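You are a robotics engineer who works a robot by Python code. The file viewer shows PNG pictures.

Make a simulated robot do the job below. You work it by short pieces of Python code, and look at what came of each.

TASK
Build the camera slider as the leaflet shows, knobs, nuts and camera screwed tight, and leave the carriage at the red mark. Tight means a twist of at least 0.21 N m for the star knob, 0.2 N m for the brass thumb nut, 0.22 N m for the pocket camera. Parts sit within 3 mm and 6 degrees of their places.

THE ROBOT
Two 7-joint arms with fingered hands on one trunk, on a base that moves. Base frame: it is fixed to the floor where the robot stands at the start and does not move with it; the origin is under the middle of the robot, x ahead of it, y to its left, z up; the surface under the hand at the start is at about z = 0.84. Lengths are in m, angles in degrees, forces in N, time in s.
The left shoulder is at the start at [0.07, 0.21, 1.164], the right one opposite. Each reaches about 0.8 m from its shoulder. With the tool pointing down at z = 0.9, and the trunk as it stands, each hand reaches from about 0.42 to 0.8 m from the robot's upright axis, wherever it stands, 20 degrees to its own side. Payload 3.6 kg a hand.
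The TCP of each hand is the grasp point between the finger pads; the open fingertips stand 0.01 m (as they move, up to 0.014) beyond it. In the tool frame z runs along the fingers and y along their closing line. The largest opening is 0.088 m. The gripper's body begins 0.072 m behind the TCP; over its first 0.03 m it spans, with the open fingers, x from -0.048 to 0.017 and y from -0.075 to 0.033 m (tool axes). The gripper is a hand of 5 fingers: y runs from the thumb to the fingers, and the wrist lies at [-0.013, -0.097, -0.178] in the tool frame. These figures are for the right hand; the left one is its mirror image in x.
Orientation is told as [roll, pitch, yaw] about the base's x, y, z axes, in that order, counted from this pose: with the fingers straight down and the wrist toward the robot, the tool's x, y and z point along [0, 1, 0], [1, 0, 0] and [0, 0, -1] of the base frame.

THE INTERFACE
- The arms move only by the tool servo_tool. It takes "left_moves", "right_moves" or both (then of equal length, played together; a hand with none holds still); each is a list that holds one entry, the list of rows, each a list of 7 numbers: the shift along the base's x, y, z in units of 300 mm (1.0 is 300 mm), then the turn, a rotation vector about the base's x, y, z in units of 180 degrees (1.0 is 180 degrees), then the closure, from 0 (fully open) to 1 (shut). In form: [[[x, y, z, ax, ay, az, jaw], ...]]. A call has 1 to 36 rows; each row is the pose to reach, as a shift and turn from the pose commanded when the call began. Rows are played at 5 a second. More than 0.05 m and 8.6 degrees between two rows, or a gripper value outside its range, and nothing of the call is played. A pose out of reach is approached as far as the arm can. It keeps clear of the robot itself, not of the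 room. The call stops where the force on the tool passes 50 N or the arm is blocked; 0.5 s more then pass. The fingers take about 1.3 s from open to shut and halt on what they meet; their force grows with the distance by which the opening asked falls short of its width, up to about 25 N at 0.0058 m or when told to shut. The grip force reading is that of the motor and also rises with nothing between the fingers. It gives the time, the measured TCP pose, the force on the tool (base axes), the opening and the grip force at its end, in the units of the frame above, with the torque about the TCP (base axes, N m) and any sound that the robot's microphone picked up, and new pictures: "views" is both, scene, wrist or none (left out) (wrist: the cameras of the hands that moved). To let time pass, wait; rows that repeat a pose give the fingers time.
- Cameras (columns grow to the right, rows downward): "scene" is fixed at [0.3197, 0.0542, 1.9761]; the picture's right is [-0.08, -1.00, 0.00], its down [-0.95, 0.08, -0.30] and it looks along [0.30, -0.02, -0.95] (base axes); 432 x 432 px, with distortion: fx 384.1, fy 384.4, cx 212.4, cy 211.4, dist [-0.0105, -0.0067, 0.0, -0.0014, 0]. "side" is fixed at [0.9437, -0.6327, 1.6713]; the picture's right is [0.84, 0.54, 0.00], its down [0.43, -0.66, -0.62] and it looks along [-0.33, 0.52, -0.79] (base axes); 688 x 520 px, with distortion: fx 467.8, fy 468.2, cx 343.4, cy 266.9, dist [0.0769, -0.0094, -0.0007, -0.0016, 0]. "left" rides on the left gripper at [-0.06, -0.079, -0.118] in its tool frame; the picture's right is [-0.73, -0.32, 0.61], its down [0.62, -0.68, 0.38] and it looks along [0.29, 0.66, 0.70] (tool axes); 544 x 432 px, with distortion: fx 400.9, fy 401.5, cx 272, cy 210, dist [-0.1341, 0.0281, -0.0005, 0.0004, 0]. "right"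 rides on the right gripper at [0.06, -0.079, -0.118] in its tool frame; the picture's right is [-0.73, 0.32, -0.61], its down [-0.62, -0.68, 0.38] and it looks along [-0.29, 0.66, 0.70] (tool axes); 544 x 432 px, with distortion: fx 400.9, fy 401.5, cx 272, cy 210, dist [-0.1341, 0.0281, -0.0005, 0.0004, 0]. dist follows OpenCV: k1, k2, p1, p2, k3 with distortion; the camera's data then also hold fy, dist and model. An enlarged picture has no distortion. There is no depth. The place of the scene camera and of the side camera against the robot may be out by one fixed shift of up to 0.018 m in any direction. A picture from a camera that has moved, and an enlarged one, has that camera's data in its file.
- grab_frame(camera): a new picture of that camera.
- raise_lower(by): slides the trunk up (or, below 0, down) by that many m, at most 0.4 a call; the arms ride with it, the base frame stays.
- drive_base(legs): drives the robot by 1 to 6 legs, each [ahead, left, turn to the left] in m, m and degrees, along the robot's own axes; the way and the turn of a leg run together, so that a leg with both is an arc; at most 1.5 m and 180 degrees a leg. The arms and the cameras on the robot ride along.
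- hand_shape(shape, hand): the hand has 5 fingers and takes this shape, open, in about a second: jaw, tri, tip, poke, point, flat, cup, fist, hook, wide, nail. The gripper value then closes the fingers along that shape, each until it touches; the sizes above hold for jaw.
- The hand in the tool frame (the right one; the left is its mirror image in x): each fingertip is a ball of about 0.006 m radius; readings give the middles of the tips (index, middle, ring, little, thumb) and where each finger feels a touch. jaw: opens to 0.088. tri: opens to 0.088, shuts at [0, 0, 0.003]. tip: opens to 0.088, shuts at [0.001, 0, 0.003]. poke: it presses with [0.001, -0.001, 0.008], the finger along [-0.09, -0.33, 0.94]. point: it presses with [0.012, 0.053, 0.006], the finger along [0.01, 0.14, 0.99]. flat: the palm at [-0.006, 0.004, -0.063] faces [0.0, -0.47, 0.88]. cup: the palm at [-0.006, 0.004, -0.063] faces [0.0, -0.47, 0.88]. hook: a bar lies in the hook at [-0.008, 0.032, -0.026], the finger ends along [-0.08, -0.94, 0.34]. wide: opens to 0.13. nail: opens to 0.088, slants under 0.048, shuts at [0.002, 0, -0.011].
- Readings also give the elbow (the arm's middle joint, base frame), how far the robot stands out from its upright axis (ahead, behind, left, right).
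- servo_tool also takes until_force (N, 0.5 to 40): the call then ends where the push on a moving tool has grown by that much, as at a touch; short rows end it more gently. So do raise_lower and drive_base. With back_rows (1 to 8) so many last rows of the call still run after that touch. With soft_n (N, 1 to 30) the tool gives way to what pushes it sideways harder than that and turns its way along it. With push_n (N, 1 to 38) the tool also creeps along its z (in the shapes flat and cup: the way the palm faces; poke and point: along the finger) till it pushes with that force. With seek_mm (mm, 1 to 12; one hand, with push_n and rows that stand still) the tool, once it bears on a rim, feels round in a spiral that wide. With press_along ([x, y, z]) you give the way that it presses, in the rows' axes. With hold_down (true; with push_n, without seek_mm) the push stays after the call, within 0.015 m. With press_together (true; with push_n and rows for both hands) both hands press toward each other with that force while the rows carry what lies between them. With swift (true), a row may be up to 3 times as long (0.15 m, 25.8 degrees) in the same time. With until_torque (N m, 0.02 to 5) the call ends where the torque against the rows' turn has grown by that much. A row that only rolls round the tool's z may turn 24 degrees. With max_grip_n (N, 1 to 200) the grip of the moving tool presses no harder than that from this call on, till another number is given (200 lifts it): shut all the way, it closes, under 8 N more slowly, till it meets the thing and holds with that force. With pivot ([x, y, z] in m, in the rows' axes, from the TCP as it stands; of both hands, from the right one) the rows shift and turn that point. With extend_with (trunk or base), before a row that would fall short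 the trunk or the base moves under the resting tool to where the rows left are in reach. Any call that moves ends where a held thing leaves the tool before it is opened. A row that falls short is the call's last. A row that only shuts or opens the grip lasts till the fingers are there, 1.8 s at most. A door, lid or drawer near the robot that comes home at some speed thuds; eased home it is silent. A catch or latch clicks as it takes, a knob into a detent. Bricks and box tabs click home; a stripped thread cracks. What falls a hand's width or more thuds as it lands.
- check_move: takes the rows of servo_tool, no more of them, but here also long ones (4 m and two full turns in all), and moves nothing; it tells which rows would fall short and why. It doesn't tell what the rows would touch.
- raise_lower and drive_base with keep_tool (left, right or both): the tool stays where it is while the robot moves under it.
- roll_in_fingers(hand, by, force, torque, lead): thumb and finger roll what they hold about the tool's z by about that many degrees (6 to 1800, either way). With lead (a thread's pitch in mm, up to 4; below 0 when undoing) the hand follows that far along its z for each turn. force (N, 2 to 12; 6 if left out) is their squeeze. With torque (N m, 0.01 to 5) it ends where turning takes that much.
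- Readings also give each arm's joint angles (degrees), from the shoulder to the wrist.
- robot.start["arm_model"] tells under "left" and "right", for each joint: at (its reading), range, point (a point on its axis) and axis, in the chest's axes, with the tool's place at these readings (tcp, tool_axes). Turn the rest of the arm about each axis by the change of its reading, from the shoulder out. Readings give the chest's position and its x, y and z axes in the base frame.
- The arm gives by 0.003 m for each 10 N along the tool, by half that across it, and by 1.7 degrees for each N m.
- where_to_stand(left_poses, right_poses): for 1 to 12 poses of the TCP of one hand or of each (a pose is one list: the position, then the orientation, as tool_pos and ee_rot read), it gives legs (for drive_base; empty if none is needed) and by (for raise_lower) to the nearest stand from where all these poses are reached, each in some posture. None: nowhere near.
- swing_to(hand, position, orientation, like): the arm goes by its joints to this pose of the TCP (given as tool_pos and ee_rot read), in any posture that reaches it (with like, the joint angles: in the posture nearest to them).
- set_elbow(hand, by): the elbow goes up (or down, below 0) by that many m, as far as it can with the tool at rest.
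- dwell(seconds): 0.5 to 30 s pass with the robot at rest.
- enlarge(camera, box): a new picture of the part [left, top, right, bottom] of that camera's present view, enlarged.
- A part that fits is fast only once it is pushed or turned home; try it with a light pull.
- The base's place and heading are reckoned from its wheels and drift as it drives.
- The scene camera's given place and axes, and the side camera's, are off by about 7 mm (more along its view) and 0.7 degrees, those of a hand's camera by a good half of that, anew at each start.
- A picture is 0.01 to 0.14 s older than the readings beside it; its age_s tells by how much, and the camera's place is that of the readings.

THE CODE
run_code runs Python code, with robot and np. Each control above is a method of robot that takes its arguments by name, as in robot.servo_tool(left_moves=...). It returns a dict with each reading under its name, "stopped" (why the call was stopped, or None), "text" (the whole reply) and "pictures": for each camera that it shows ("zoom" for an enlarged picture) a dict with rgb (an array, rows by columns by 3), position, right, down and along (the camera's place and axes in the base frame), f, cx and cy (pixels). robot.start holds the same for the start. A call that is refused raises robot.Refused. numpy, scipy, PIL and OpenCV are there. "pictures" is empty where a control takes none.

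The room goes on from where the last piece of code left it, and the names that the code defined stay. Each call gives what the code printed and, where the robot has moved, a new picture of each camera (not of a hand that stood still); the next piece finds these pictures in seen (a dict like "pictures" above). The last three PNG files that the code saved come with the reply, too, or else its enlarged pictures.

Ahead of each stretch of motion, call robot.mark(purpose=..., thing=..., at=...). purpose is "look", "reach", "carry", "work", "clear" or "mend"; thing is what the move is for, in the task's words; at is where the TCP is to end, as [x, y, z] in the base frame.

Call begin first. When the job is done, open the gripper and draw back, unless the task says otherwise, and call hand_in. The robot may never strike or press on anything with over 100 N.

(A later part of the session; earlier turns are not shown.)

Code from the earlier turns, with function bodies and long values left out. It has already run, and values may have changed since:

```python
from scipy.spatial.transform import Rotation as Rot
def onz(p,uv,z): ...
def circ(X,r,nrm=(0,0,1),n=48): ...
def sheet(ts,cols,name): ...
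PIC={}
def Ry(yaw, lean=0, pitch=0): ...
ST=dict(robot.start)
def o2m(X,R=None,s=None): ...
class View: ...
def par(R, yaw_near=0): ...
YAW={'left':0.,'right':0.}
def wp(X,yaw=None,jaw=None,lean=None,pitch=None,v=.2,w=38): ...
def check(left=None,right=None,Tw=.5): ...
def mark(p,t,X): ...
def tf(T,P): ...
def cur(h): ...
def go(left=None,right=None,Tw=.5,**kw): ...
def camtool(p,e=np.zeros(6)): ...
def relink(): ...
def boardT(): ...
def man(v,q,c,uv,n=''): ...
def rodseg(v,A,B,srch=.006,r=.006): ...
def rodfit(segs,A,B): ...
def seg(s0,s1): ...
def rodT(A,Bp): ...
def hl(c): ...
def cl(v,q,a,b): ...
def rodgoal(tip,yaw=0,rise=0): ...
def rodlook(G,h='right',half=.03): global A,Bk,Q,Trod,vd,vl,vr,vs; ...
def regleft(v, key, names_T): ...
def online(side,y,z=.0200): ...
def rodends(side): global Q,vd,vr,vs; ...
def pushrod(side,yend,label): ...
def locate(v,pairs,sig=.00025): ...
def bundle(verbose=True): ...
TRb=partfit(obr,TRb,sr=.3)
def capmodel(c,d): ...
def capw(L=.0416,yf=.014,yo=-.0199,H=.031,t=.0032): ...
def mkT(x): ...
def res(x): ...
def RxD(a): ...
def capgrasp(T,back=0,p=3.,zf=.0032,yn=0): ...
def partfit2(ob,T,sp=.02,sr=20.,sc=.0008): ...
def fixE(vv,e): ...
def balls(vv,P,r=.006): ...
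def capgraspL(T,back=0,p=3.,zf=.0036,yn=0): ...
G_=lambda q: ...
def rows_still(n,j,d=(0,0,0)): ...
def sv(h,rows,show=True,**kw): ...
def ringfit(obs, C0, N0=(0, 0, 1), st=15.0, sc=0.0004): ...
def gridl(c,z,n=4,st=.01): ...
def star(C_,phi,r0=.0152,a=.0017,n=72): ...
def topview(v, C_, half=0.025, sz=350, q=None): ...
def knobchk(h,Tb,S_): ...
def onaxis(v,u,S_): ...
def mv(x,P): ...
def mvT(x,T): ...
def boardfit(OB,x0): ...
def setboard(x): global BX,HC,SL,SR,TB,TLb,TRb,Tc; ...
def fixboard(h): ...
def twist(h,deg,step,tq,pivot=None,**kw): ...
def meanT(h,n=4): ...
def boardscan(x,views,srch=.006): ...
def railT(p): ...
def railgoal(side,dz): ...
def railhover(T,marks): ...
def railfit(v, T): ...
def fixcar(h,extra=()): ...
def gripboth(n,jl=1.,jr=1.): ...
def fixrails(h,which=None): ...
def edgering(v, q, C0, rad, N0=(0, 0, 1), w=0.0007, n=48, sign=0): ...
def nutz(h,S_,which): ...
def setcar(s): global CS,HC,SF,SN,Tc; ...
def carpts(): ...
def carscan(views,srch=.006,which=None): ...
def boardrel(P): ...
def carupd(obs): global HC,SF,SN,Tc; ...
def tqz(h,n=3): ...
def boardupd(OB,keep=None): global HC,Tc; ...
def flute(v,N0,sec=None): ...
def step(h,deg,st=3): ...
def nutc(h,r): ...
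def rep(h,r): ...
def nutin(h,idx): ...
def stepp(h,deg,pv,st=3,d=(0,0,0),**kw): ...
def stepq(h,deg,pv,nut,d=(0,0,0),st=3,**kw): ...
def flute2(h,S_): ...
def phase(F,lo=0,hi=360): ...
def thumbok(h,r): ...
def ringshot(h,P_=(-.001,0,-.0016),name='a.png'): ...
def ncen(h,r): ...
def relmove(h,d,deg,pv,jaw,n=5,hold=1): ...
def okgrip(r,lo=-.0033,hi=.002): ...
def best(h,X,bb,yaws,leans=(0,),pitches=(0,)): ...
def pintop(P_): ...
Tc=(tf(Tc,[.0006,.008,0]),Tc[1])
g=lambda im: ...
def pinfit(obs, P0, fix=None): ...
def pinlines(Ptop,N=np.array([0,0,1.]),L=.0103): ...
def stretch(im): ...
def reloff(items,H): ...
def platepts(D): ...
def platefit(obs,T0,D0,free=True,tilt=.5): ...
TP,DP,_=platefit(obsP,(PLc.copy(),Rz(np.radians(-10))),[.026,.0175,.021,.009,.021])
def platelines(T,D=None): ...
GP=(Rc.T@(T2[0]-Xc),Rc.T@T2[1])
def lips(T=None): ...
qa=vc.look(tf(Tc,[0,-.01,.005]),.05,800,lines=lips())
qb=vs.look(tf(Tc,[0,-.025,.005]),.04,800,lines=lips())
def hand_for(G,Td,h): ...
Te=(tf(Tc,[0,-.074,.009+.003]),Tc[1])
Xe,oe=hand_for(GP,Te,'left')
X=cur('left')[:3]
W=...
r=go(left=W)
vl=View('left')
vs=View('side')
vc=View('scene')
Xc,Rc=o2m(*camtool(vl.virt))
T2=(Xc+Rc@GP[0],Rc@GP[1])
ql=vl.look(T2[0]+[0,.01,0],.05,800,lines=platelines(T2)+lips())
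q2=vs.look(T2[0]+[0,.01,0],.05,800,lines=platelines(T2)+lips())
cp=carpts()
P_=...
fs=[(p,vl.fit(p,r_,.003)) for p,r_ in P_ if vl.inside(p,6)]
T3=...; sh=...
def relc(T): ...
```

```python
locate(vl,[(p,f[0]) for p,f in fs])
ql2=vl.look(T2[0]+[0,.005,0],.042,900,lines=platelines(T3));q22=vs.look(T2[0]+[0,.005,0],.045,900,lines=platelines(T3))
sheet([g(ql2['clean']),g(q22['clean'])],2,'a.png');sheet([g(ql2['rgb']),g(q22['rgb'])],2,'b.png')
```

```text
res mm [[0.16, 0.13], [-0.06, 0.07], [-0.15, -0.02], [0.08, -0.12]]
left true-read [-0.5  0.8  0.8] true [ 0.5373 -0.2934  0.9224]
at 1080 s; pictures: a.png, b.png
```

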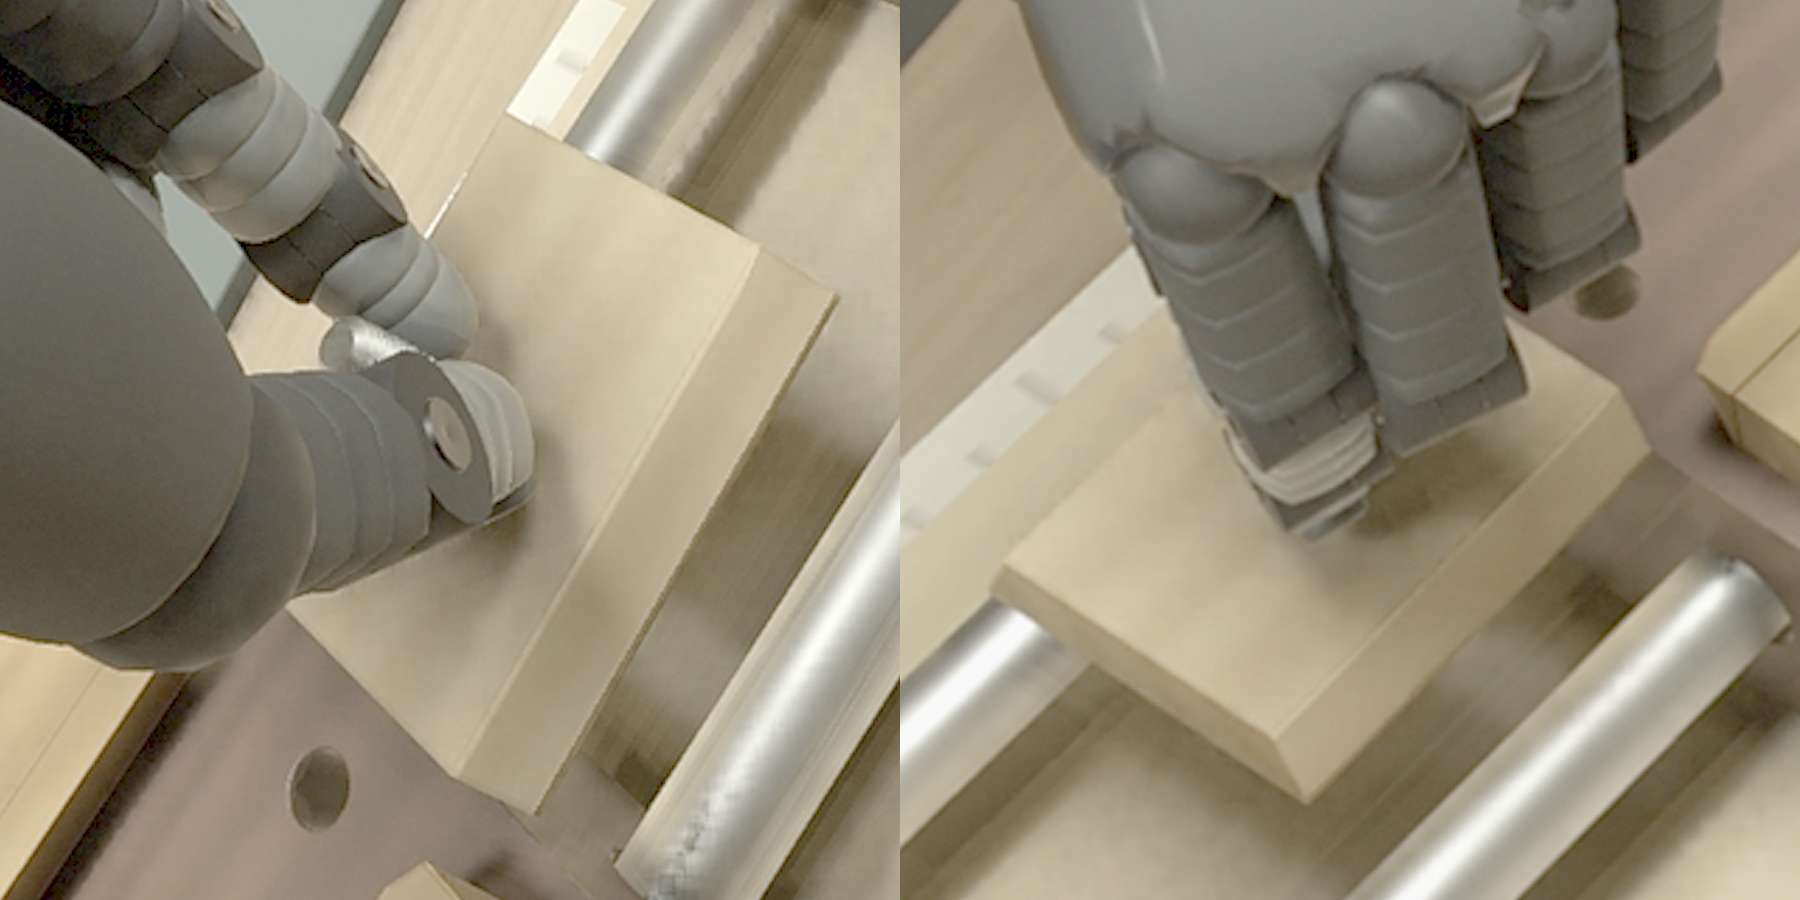

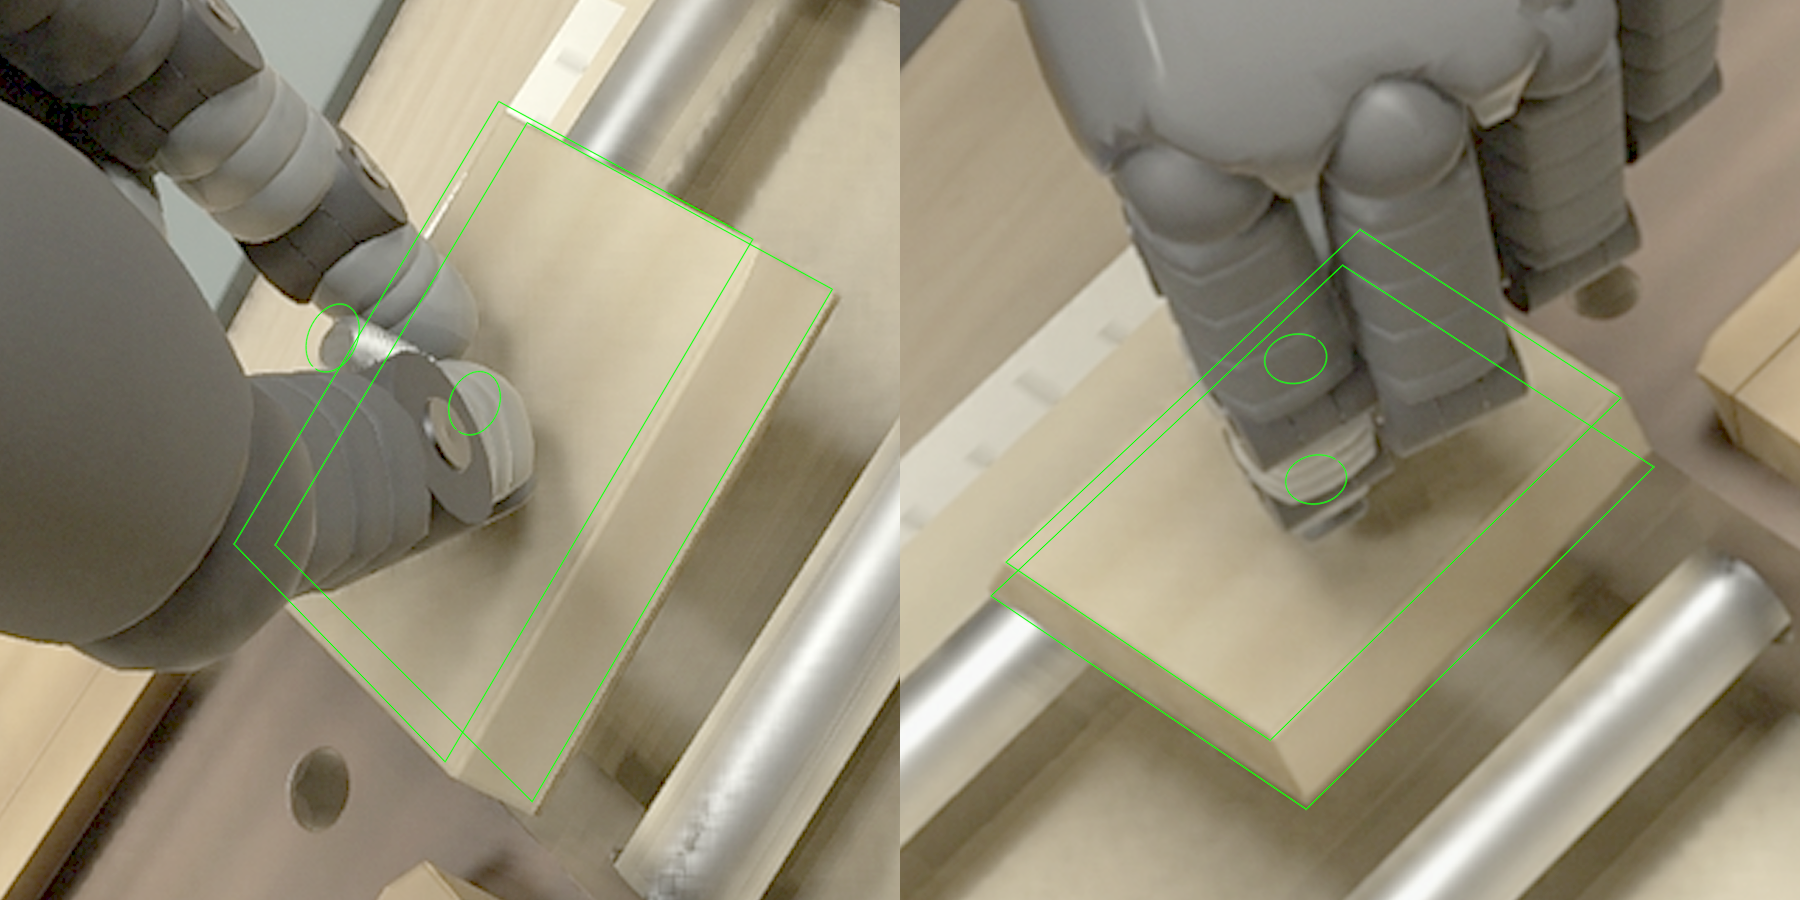

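```python
T3,_,sh=platefit([(vl,ql2,dict(tFR=(505,111),tNR=(759,246),bNR=(840,296),bNL=(538,816),tNL=(457,778))),(vs,q22,dict(tNR=(103,563),bNR=(89,592),tFR=(373,738),bFR=(407,805),tFL=(718,388),bFL=(751,451)))],T3,DP,False,tilt=6)
relc(T3)
Xc,Rc=o2m(*camtool(vl.virt,PIC[vl.key]));GP2=(Rc.T@(T3[0]-Xc),Rc.T@T3[1]);print(GP2[0]*1e3,np.degrees(Rot.from_matrix(GP[1].T@GP2[1]).as_rotvec()))
```

```text
plate [ 0.5383 -0.2936  0.9102] yaw -2.16 normal [0.031 0.025 0.999] D [25.85 17.44 20.97  8.92 20.33] rms 0.17 cam [ 0.6 -0.1  0.  -0.1  0.  -0. ]
rel pos mm [ -0.63 -73.35  13.17] rotvec deg [-1.56  1.72  2.09]
[ 0.6423  0.2837 12.2837] [-1.5536  1.7455  1.8602]
at 1080 s; pictures: none, as the robot has not moved
```

```python
GP=GP2
Ta=(tf(Tc,[.0001,-.073,.009+.0018]),Tc[1]);Tb=(tf(Tc,[.0001,-.0655,.009+.0011]),Tc[1])
Xa,oa=hand_for(GP,Ta,'left');Xb,ob=hand_for(GP,Tb,'left');print(cur('left'),Xa,oa)
r=go(left=[wp(Xa,v=.01,w=6,**oa),wp(Xb,v=.012)],until_force=3)
def plateshot(T=None):
    global vl,vs,ql,q2,T2
    vl=View('left');vs=View('side')
    P_=[(tf(TRb,[-.047,0,0]),.0045),(tf(TRb,[.047,0,0]),.0045)]
    P_=[(p,vl.fit(p,r_,.003)[0]) for p,r_ in P_ if vl.inside(p,6)]
    if P_: locate(vl,P_)
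    Xc,Rc=o2m(*camtool(vl.virt,PIC.get(vl.key,np.zeros(6))));T2=(Xc+Rc@GP[0],Rc@GP[1]);relc(T2)
    ls=platelines(T2)+lips()+[circ(p,.0035) for p in carpts()]
    ql=vl.look(T2[0]+[0,.008,0],.045,900,lines=ls);q2=vs.look(T2[0]+[0,.008,0],.047,900,lines=ls)
    sheet([g(ql['rgb']),g(q2['rgb'])],2,'a.png')
plateshot()
```

```text
[  0.5373  -0.2934   0.9224 -29.1971  -1.9233  -3.0564   1.    ] [ 0.5377 -0.2933  0.92  ] {'yaw': np.float64(-31.41648755595126), 'lean': np.float64(0.23973763110225044), 'pitch': np.float64(-3.9128138439299383)}
t 1081.8 stopped: None
  left [0.5377, -0.2874, 0.9198] [0.2, -4.0, -31.4] F [-0.7, -1.1, 0.7] T [-0.01, 0.0, 0.0] w 0.0014 g 4.1 q [100.7, 0.5, -103.0, 109.5, 52.8, -69.1, 89.7]
   | left_touch: [[-0.0005, 0.0047, 0.0028], -, -, -, [-0.0004, -0.002, 0.003]]
   | right_touch: [[0.0042, 0.0029, 0.004], [-0.006, 0.0039, 0.0035], -, -, [-0.0011, -0.0061, 0.0038]]
   | left joints allow a turn about the tool's z of: [130.0, -50.0]
res mm [[-0.07, -0.01], [0.12, -0.01]]
left true-read [ 1.3  1.2 -0.9] true [ 0.539  -0.2862  0.9189]
rel pos mm [  0.89 -65.86   9.69] rotvec deg [-0.08 -0.16  0.05]
at 1082 s; pictures: scene, left, side, a.png
```

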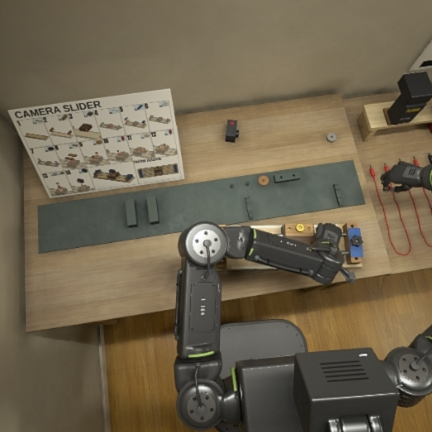

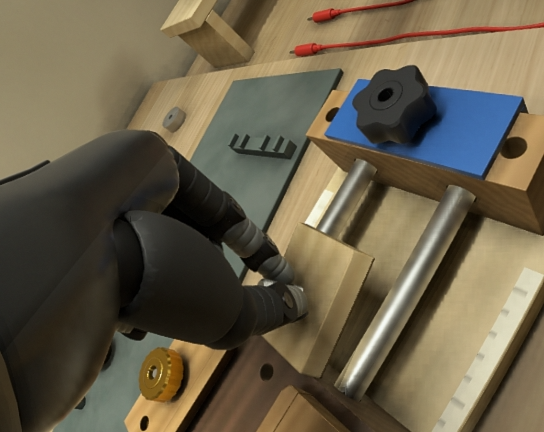

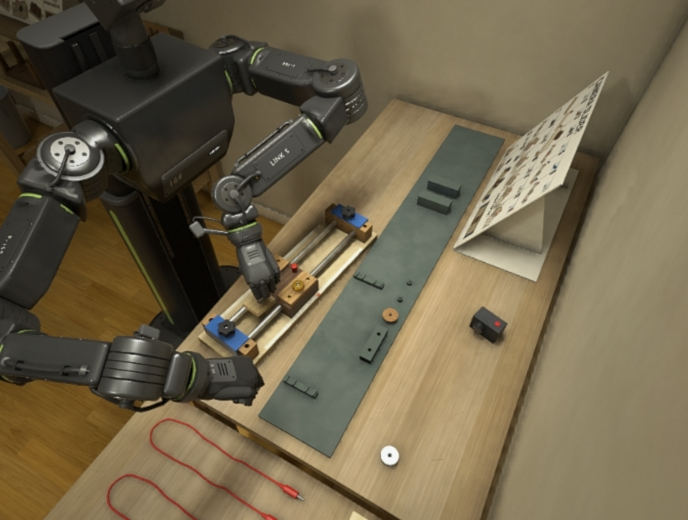

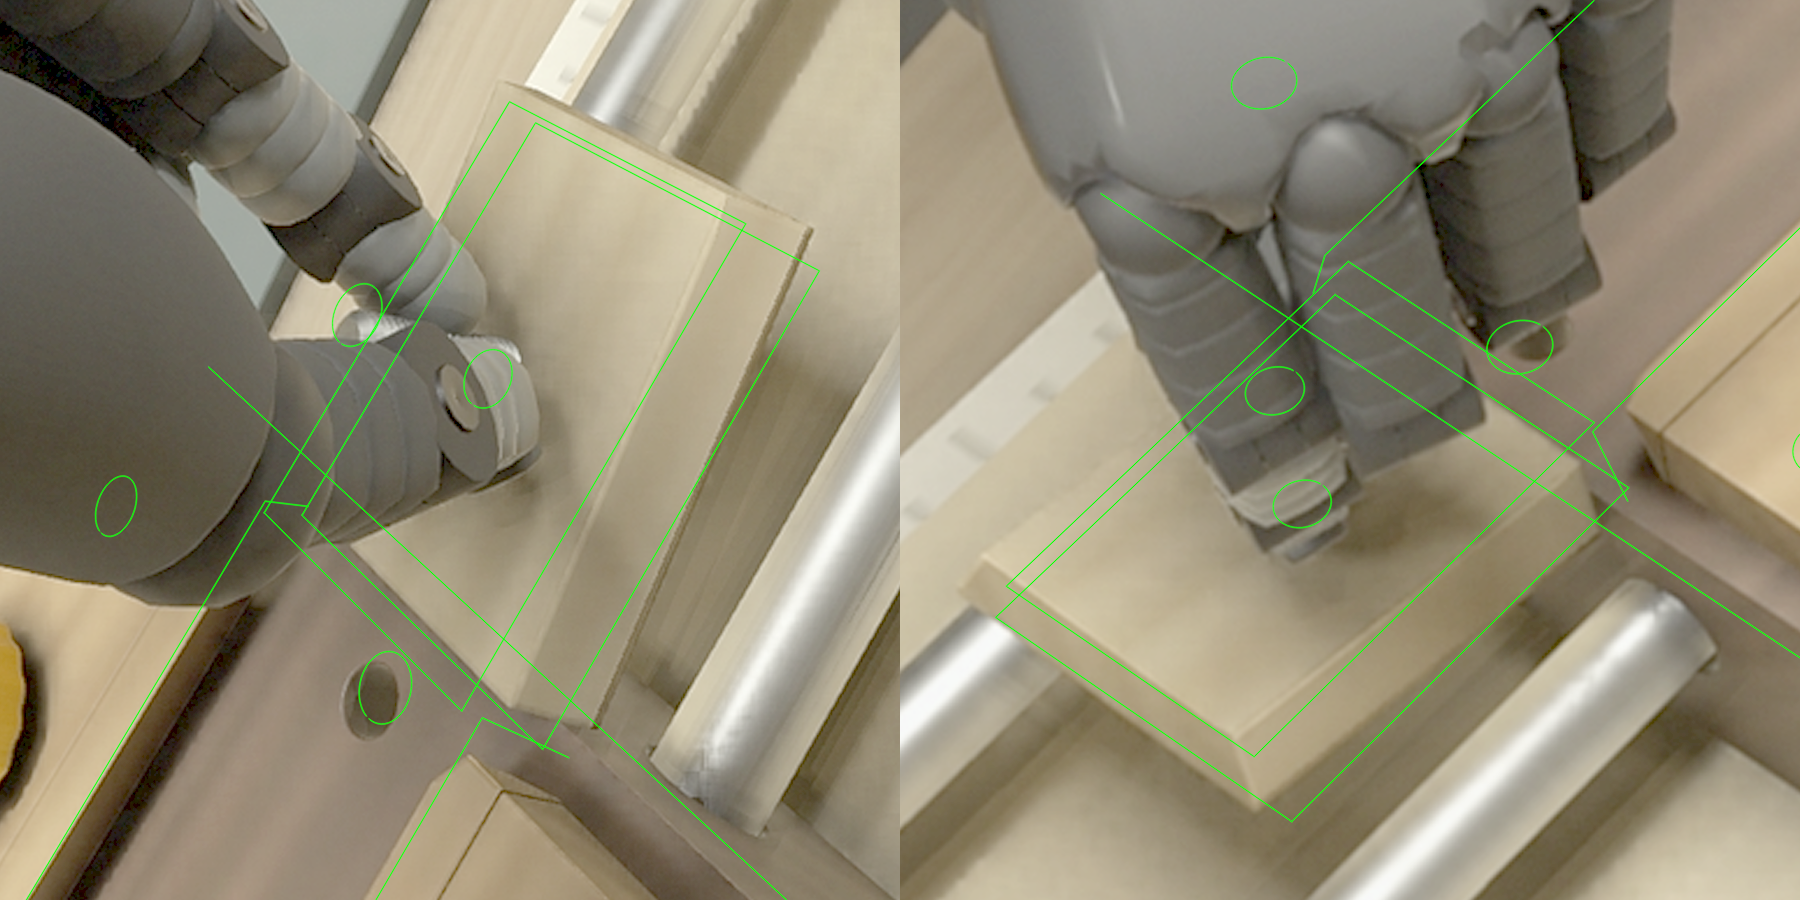

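```python
sheet([g(ql['clean']),g(q2['clean'])],2,'a.png')
T3,_,sh=platefit([(vl,ql,dict(tFR=(500,82),tNR=(729,190),bNR=(814,230),bNL=(596,727),tNL=(513,708))),(vs,q2,dict(tNR=(83,556),bNR=(58,589),tFR=(333,736),bFR=(358,811),tFL=(678,463),bFL=(700,534)))],T2,DP,False,tilt=20)
relc(T3)
print(carscan((vs,vl),.004,which=(1,2,3)))
```

```text
plate [ 0.5391 -0.2876  0.9066] yaw -4.45 normal [0.068 0.191 0.979] D [25.85 17.44 20.97  8.92 20.33] rms 0.19 cam [-0.2  0.3  0.4  0.  -0.  -0.1]
rel pos mm [ -0.21 -67.27   9.57] rotvec deg [-11.31   3.1    0.09]
[('side', 1, array([0.8, 2. ]), np.float32(1.4)), ('side', 2, array([0.9, 2.5]), np.float32(3.3)), ('side', 3, array([-0.1,  2.8]), np.float32(3.2)), ('left', 1, array([0.6, 1.9]), np.float32(1.6)), ('left', 2, array([0.5, 1.8]), np.float32(3.4)), ('left', 3, array([5.5, 0.1]), np.float32(0.3))]
at 1082 s; pictures: a.png, c.png
```

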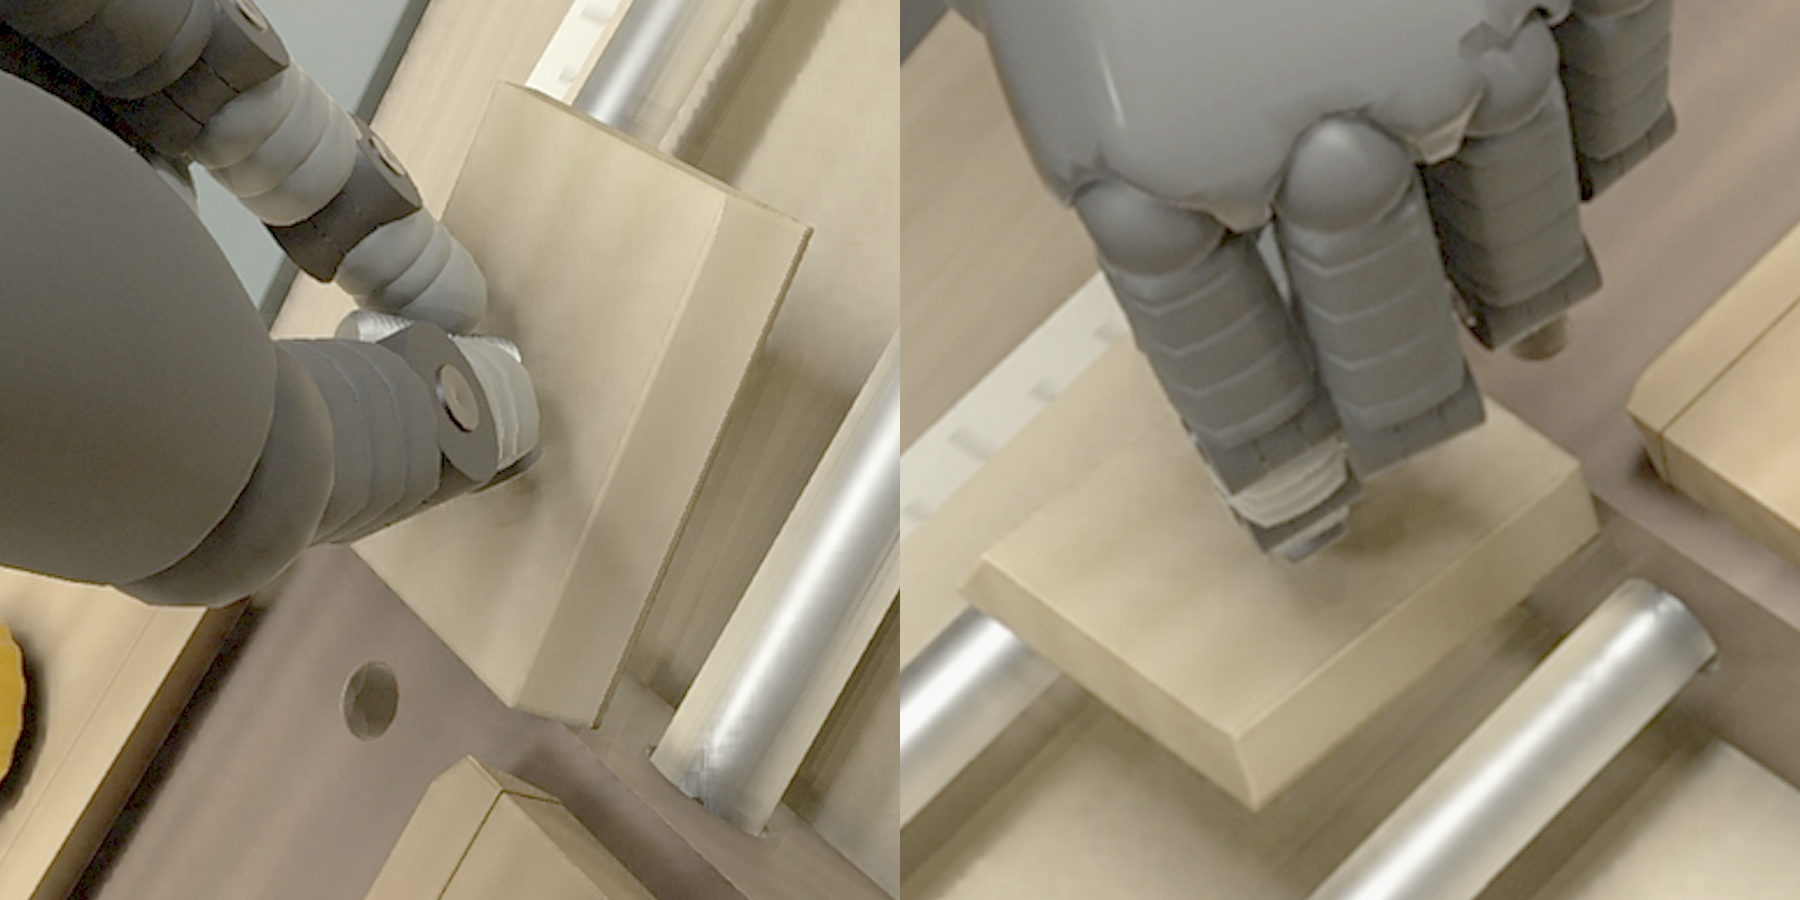

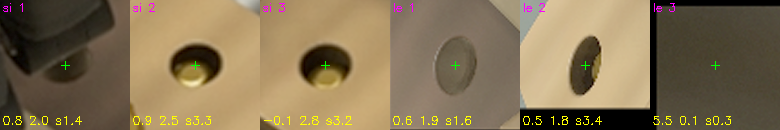

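```python
Tc=(tf(Tc,[.0003,.0024,0]),Tc[1]);HC={s_:tf(Tc,[0,s_*.033,0]) for s_ in(1,-1)}
Xc,Rc=o2m(*camtool(vl.virt,PIC[vl.key]));GP=(Rc.T@(T3[0]-Xc),Rc.T@T3[1])
def corners(T): return {n:((tf(T,p)-Tc[0])@Tc[1]*1e3).round(1) for n,p in platepts(DP).items() if n!='top'}
print(corners(T3))
X=cur('left')[:3];u=Tc[1][:,1]
mark('mend','dovetail plate',X+u*.003+[0,0,.009])
r=go(left=[wp(X-u*.002+[0,0,.001],v=.01),wp(X-u*.002+[0,0,.0095],v=.015),wp(X+u*.002+[0,0,.0095],v=.01)])
plateshot();sheet([g(ql['clean']),g(q2['clean'])],2,'b.png')
```

```text
{'tFL': array([ 16.7, -44.4,   3.6]), 'tFR': array([ 17.1, -95.1,  13.7]), 'tNL': array([-18.1, -44.3,   5.4]), 'tNR': array([-17.8, -95. ,  15.6]), 'bFL': array([ 19.8, -46.2,  -5.4]), 'bFR': array([ 20.1, -96.8,   4.8]), 'bNL': array([-22.1, -46. ,  -3.1]), 'bNR': array([-21.8, -96.7,   7. ])}
t 1084.1 stopped: None
  left [0.5387, -0.2855, 0.9284] [0.2, -4.0, -31.4] F [0.0, 0.3, 0.6] T [0.03, -0.02, -0.01] w 0.0014 g 3.5 q [101.4, 1.1, -101.9, 109.9, 54.1, -69.6, 89.0]
   | left_touch: [[0.0004, 0.0032, 0.0025], -, -, -, [0.0009, -0.0016, 0.0032]]
   | right_touch: [[0.0046, 0.0031, 0.0041], [-0.0056, 0.0043, 0.0036], -, -, [-0.0013, -0.0064, 0.0034]]
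   | left joints allow a turn about the tool's z of: [130.0, -50.0]
res mm [[-0.0, 0.04], [-0.01, 0.02]]
left true-read [0.2 0.9 0.5] true [ 0.5389 -0.2846  0.9289]
rel pos mm [ -0.76 -67.99  19.57] rotvec deg [-11.2    3.33   0.01]
at 1084 s; pictures: scene, left, side, a.png, b.png
```

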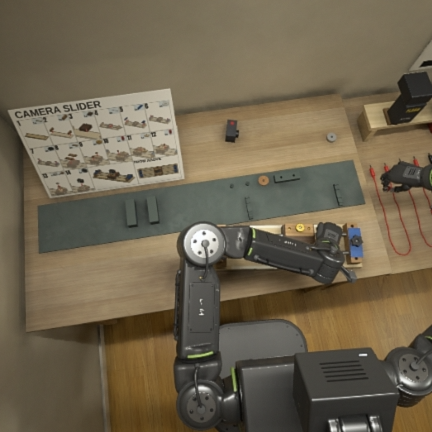

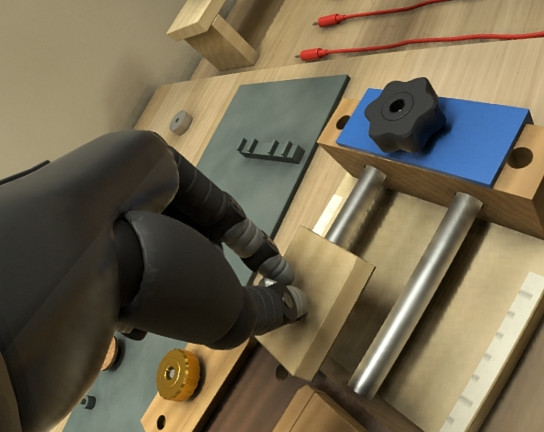

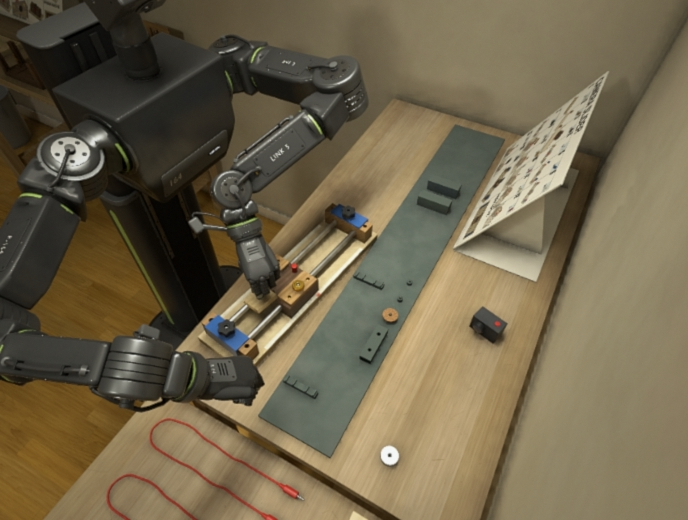

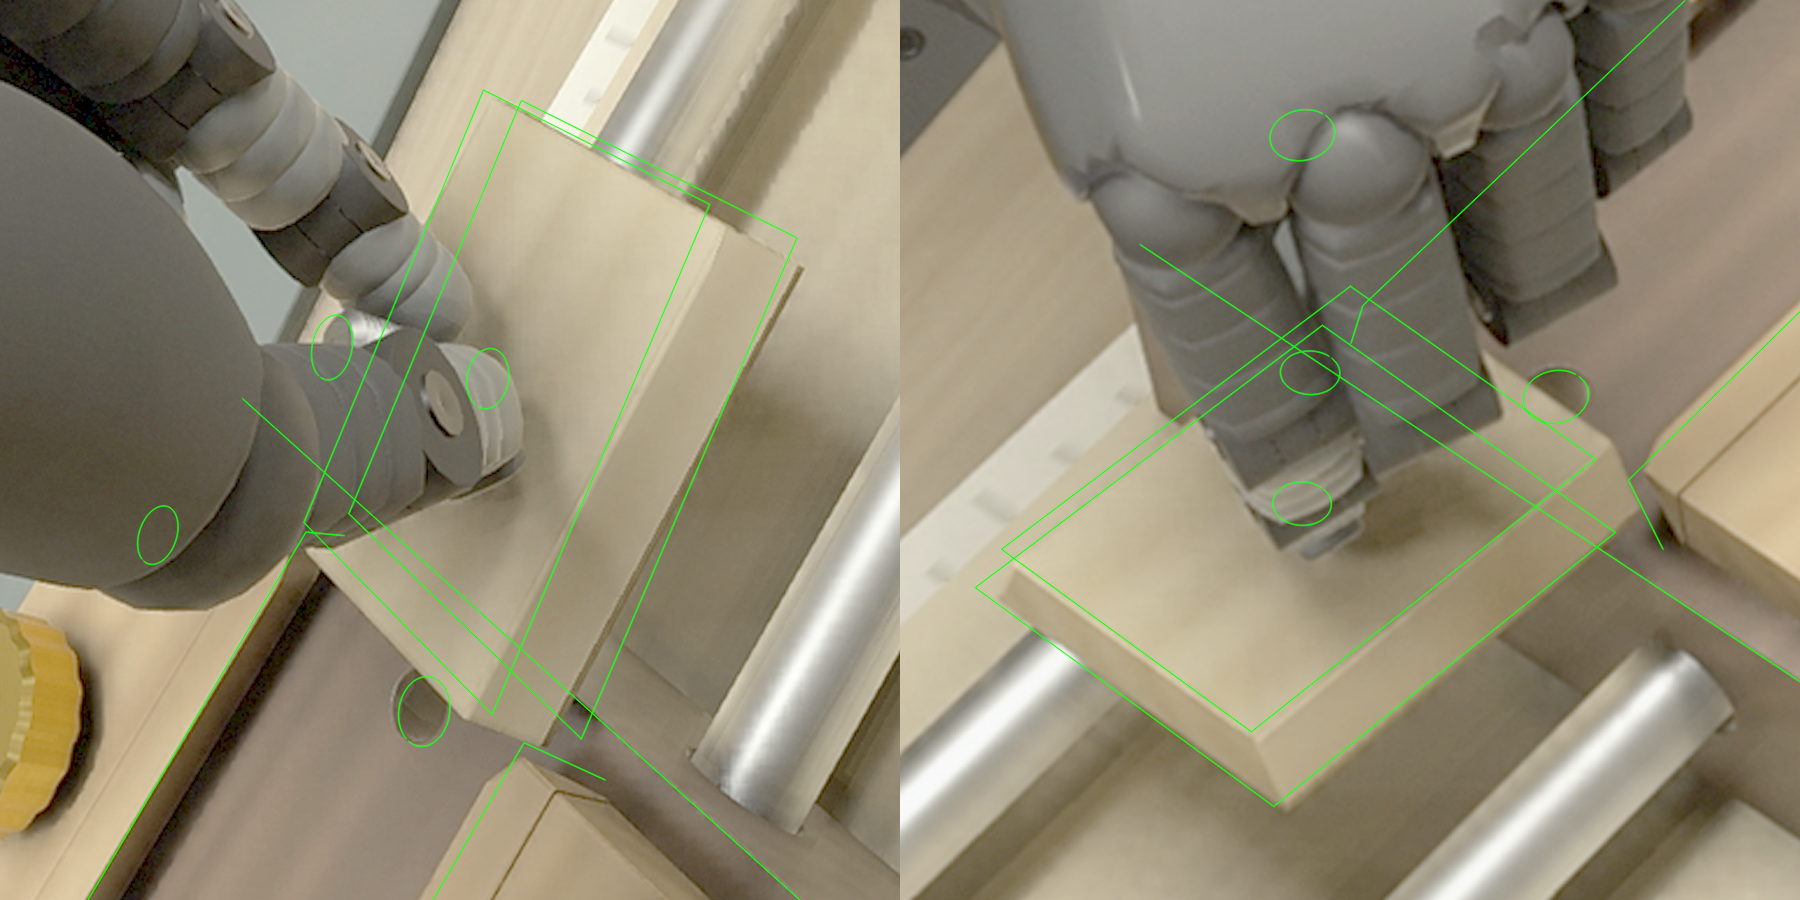

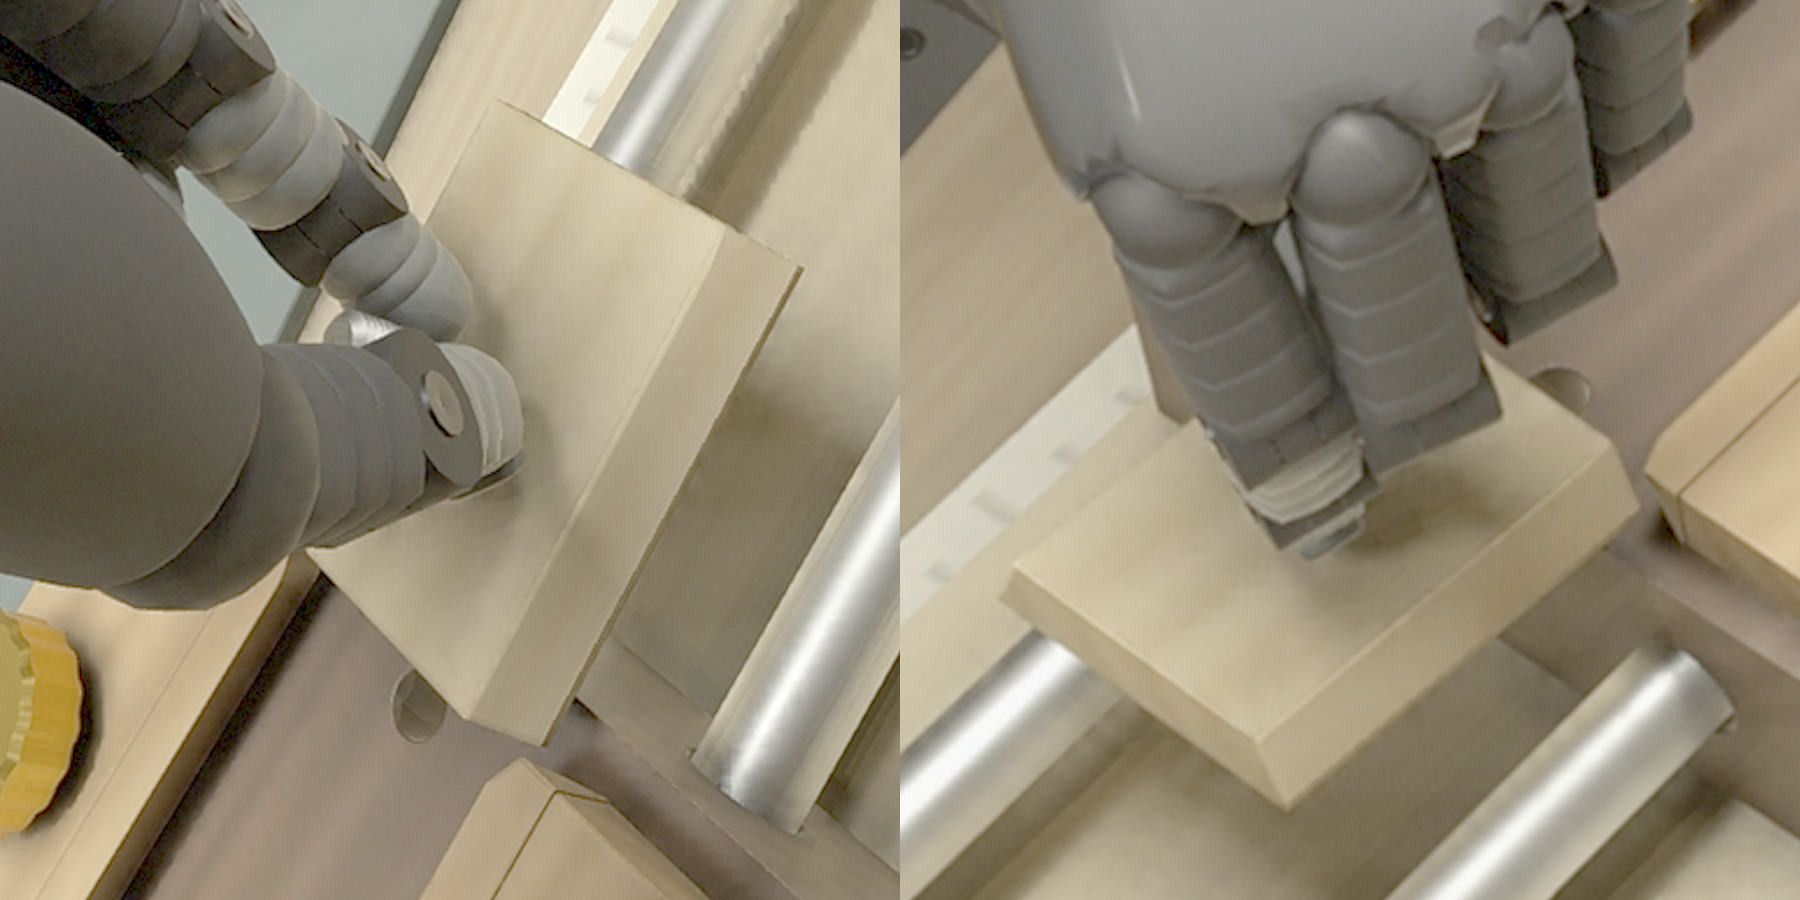

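```python
T3,_,sh=platefit([(vl,ql,dict(tFR=(498,99),tNR=(727,227),bNR=(804,267),bNL=(546,746),tNL=(467,720),tFL=(305,549))),(vs,q2,dict(tNR=(113,565),bNR=(98,597),tFR=(358,739),bFR=(388,811),tFL=(709,441),bFL=(741,507)))],T2,DP,False,tilt=20)
relc(T3);print(corners(T3))
Xc,Rc=o2m(*camtool(vl.virt,PIC[vl.key]));GP=(Rc.T@(T3[0]-Xc),Rc.T@T3[1]);print(GP[0]*1e3,'stud dir in tool',GP[1][:,2].round(3),'pinch pt',((GP[0]+GP[1][:,2]*.0095)*1e3).round(1))
print(carscan((vs,vl),.003,which=(2,3)))
```

```text
plate [ 0.5394 -0.2845  0.9156] yaw -4.51 normal [0.075 0.094 0.993] D [25.85 17.44 20.97  8.92 20.33] rms 0.77 cam [-0.2  0.3  0.7  0.  -0.  -0.1]
rel pos mm [ -0.44 -66.54  18.59] rotvec deg [-5.75  3.87 -0.09]
{'tFL': array([ 16.9, -40.9,  14.8]), 'tFR': array([ 17. , -92.3,  20. ]), 'tNL': array([-17.9, -40.7,  17.2]), 'tNR': array([-17.8, -92.2,  22.3]), 'bFL': array([ 19.8, -41.8,   5.7]), 'bFR': array([ 19.9, -93.3,  10.9]), 'bNL': array([-22. , -41.6,   8.6]), 'bNR': array([-21.9, -93. ,  13.7])}
[ 0.3156 -0.4961 13.3444] stud dir in tool [ 0.123  0.081 -0.989] pinch pt [1.5 0.3 3.9]
[('side', 2, array([0.6, 0.2]), np.float32(3.3)), ('side', 3, array([-0.4,  0.4]), np.float32(3.2)), ('left', 2, array([ 1., -0.]), np.float32(3.4)), ('left', 3, array([-2.9, -2.3]), np.float32(0.7))]
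at 1084 s; pictures: c.png
```

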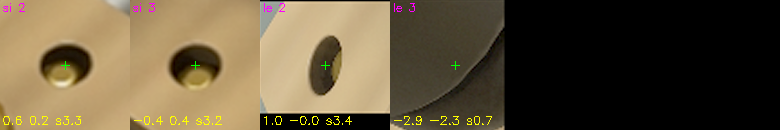

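```python
T3,_,sh=platefit([(vl,ql,dict(tFR=(498,99),tNR=(727,227),bNR=(804,267),bNL=(546,746),tNL=(467,720))),(vs,q2,dict(tNR=(113,565),bNR=(98,597),tFR=(358,739),bFR=(388,811),tFL=(709,441),bFL=(741,507)))],T2,DP,False,tilt=20)
relc(T3);print(corners(T3))
Xc,Rc=o2m(*camtool(vl.virt,PIC[vl.key]));GP=(Rc.T@(T3[0]-Xc),Rc.T@T3[1]);print(GP[0]*1e3,'stud dir in tool',GP[1][:,2].round(3),'pinch pt',((GP[0]+GP[1][:,2]*.0095)*1e3).round(1))
print('tool axes in carriage frame',(Tc[1].T@Rc).round(3))
```

```text
plate [ 0.5398 -0.2848  0.9163] yaw -5.54 normal [0.018 0.084 0.996] D [25.85 17.44 20.97  8.92 20.33] rms 0.17 cam [ 0.   0.3  0.3 -0.  -0.  -0. ]
rel pos mm [ -0.01 -66.89  19.33] rotvec deg [-4.95  0.64 -1.29]
{'tFL': array([ 18. , -41.5,  16.9]), 'tFR': array([ 16.9, -93. ,  21.4]), 'tNL': array([-16.9, -40.7,  17.3]), 'tNR': array([-18. , -92.2,  21.7]), 'bFL': array([ 21.4, -42.4,   8. ]), 'bFR': array([ 20.3, -93.9,  12.5]), 'bNL': array([-20.5, -41.4,   8.4]), 'bNR': array([-21.6, -92.9,  12.9])}
[ 0.2034  0.0873 12.6348] stud dir in tool [ 0.085  0.038 -0.996] pinch pt [1.  0.5 3.2]
tool axes in carriage frame [[ 0.457  0.887  0.061]
 [ 0.889 -0.457 -0.028]
 [ 0.003  0.067 -0.998]]
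at 1084 s; pictures: none, as the robot has not moved
```

```python
c_=cur('left');X=c_[:3];print(c_)
pinch=np.array([.001,.0005,.0032])
def handat(yl,zl=.0007,xl=0.,yaw=-30.1,pitch=-2.3,lean=0.2):
    R=Ry(yaw,lean,pitch);return tf(Tc,[xl,yl,.009+zl+.0095])-R@pinch,dict(yaw=yaw,lean=lean,pitch=pitch)
Xa,oa=handat(-.0668,.0007);Xb,_=handat(-.055,.0007);print(Xa,Xb)
mark('carry','dovetail plate',handat(0)[0])
r=go(left=[wp(Xa,v=.012,w=5,**oa),wp(Xb,v=.012)],until_force=3)
GP=(GP[0],Ry(oa['yaw'],oa['lean'],oa['pitch']).T@Tc[1]);GP=(pinch-GP[1][:,2]*.0095,GP[1])
plateshot();sheet([g(ql['clean']),g(q2['clean'])],2,'b.png')
```

```text
[  0.5389  -0.2846   0.9289 -31.468    0.2313  -3.8408   1.    ]
[ 0.5388 -0.2853  0.9194] [ 0.5397 -0.2735  0.9194]
t 1086.9 stopped: None
  left [0.5388, -0.2739, 0.9194] [0.3, -2.7, -30.0] F [1.5, -0.4, 0.7] T [-0.03, 0.0, 0.02] w 0.0014 g 3.3 q [100.5, 2.4, -102.6, 111.1, 54.1, -70.5, 89.8]
   | left_touch: [[-0.001, 0.0038, 0.0029], -, -, -, [0.001, -0.0007, 0.0031]]
   | right_touch: [[0.0046, 0.004, 0.0047], [-0.0048, 0.0039, 0.0037], -, -, [-0.0005, -0.0052, 0.0031]]
   | left joints allow a turn about the tool's z of: [130.0, -50.0]
res mm [[-0.04, 0.07], [0.11, -0.05]]
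left true-read [-0.3  0.9  0.3] true [ 0.5385 -0.273   0.9197]
rel pos mm [ -1.14 -54.56  10.05] rotvec deg [ 0.04 -0.34  0.12]
at 1087 s; pictures: scene, left, side, a.png, b.png
```

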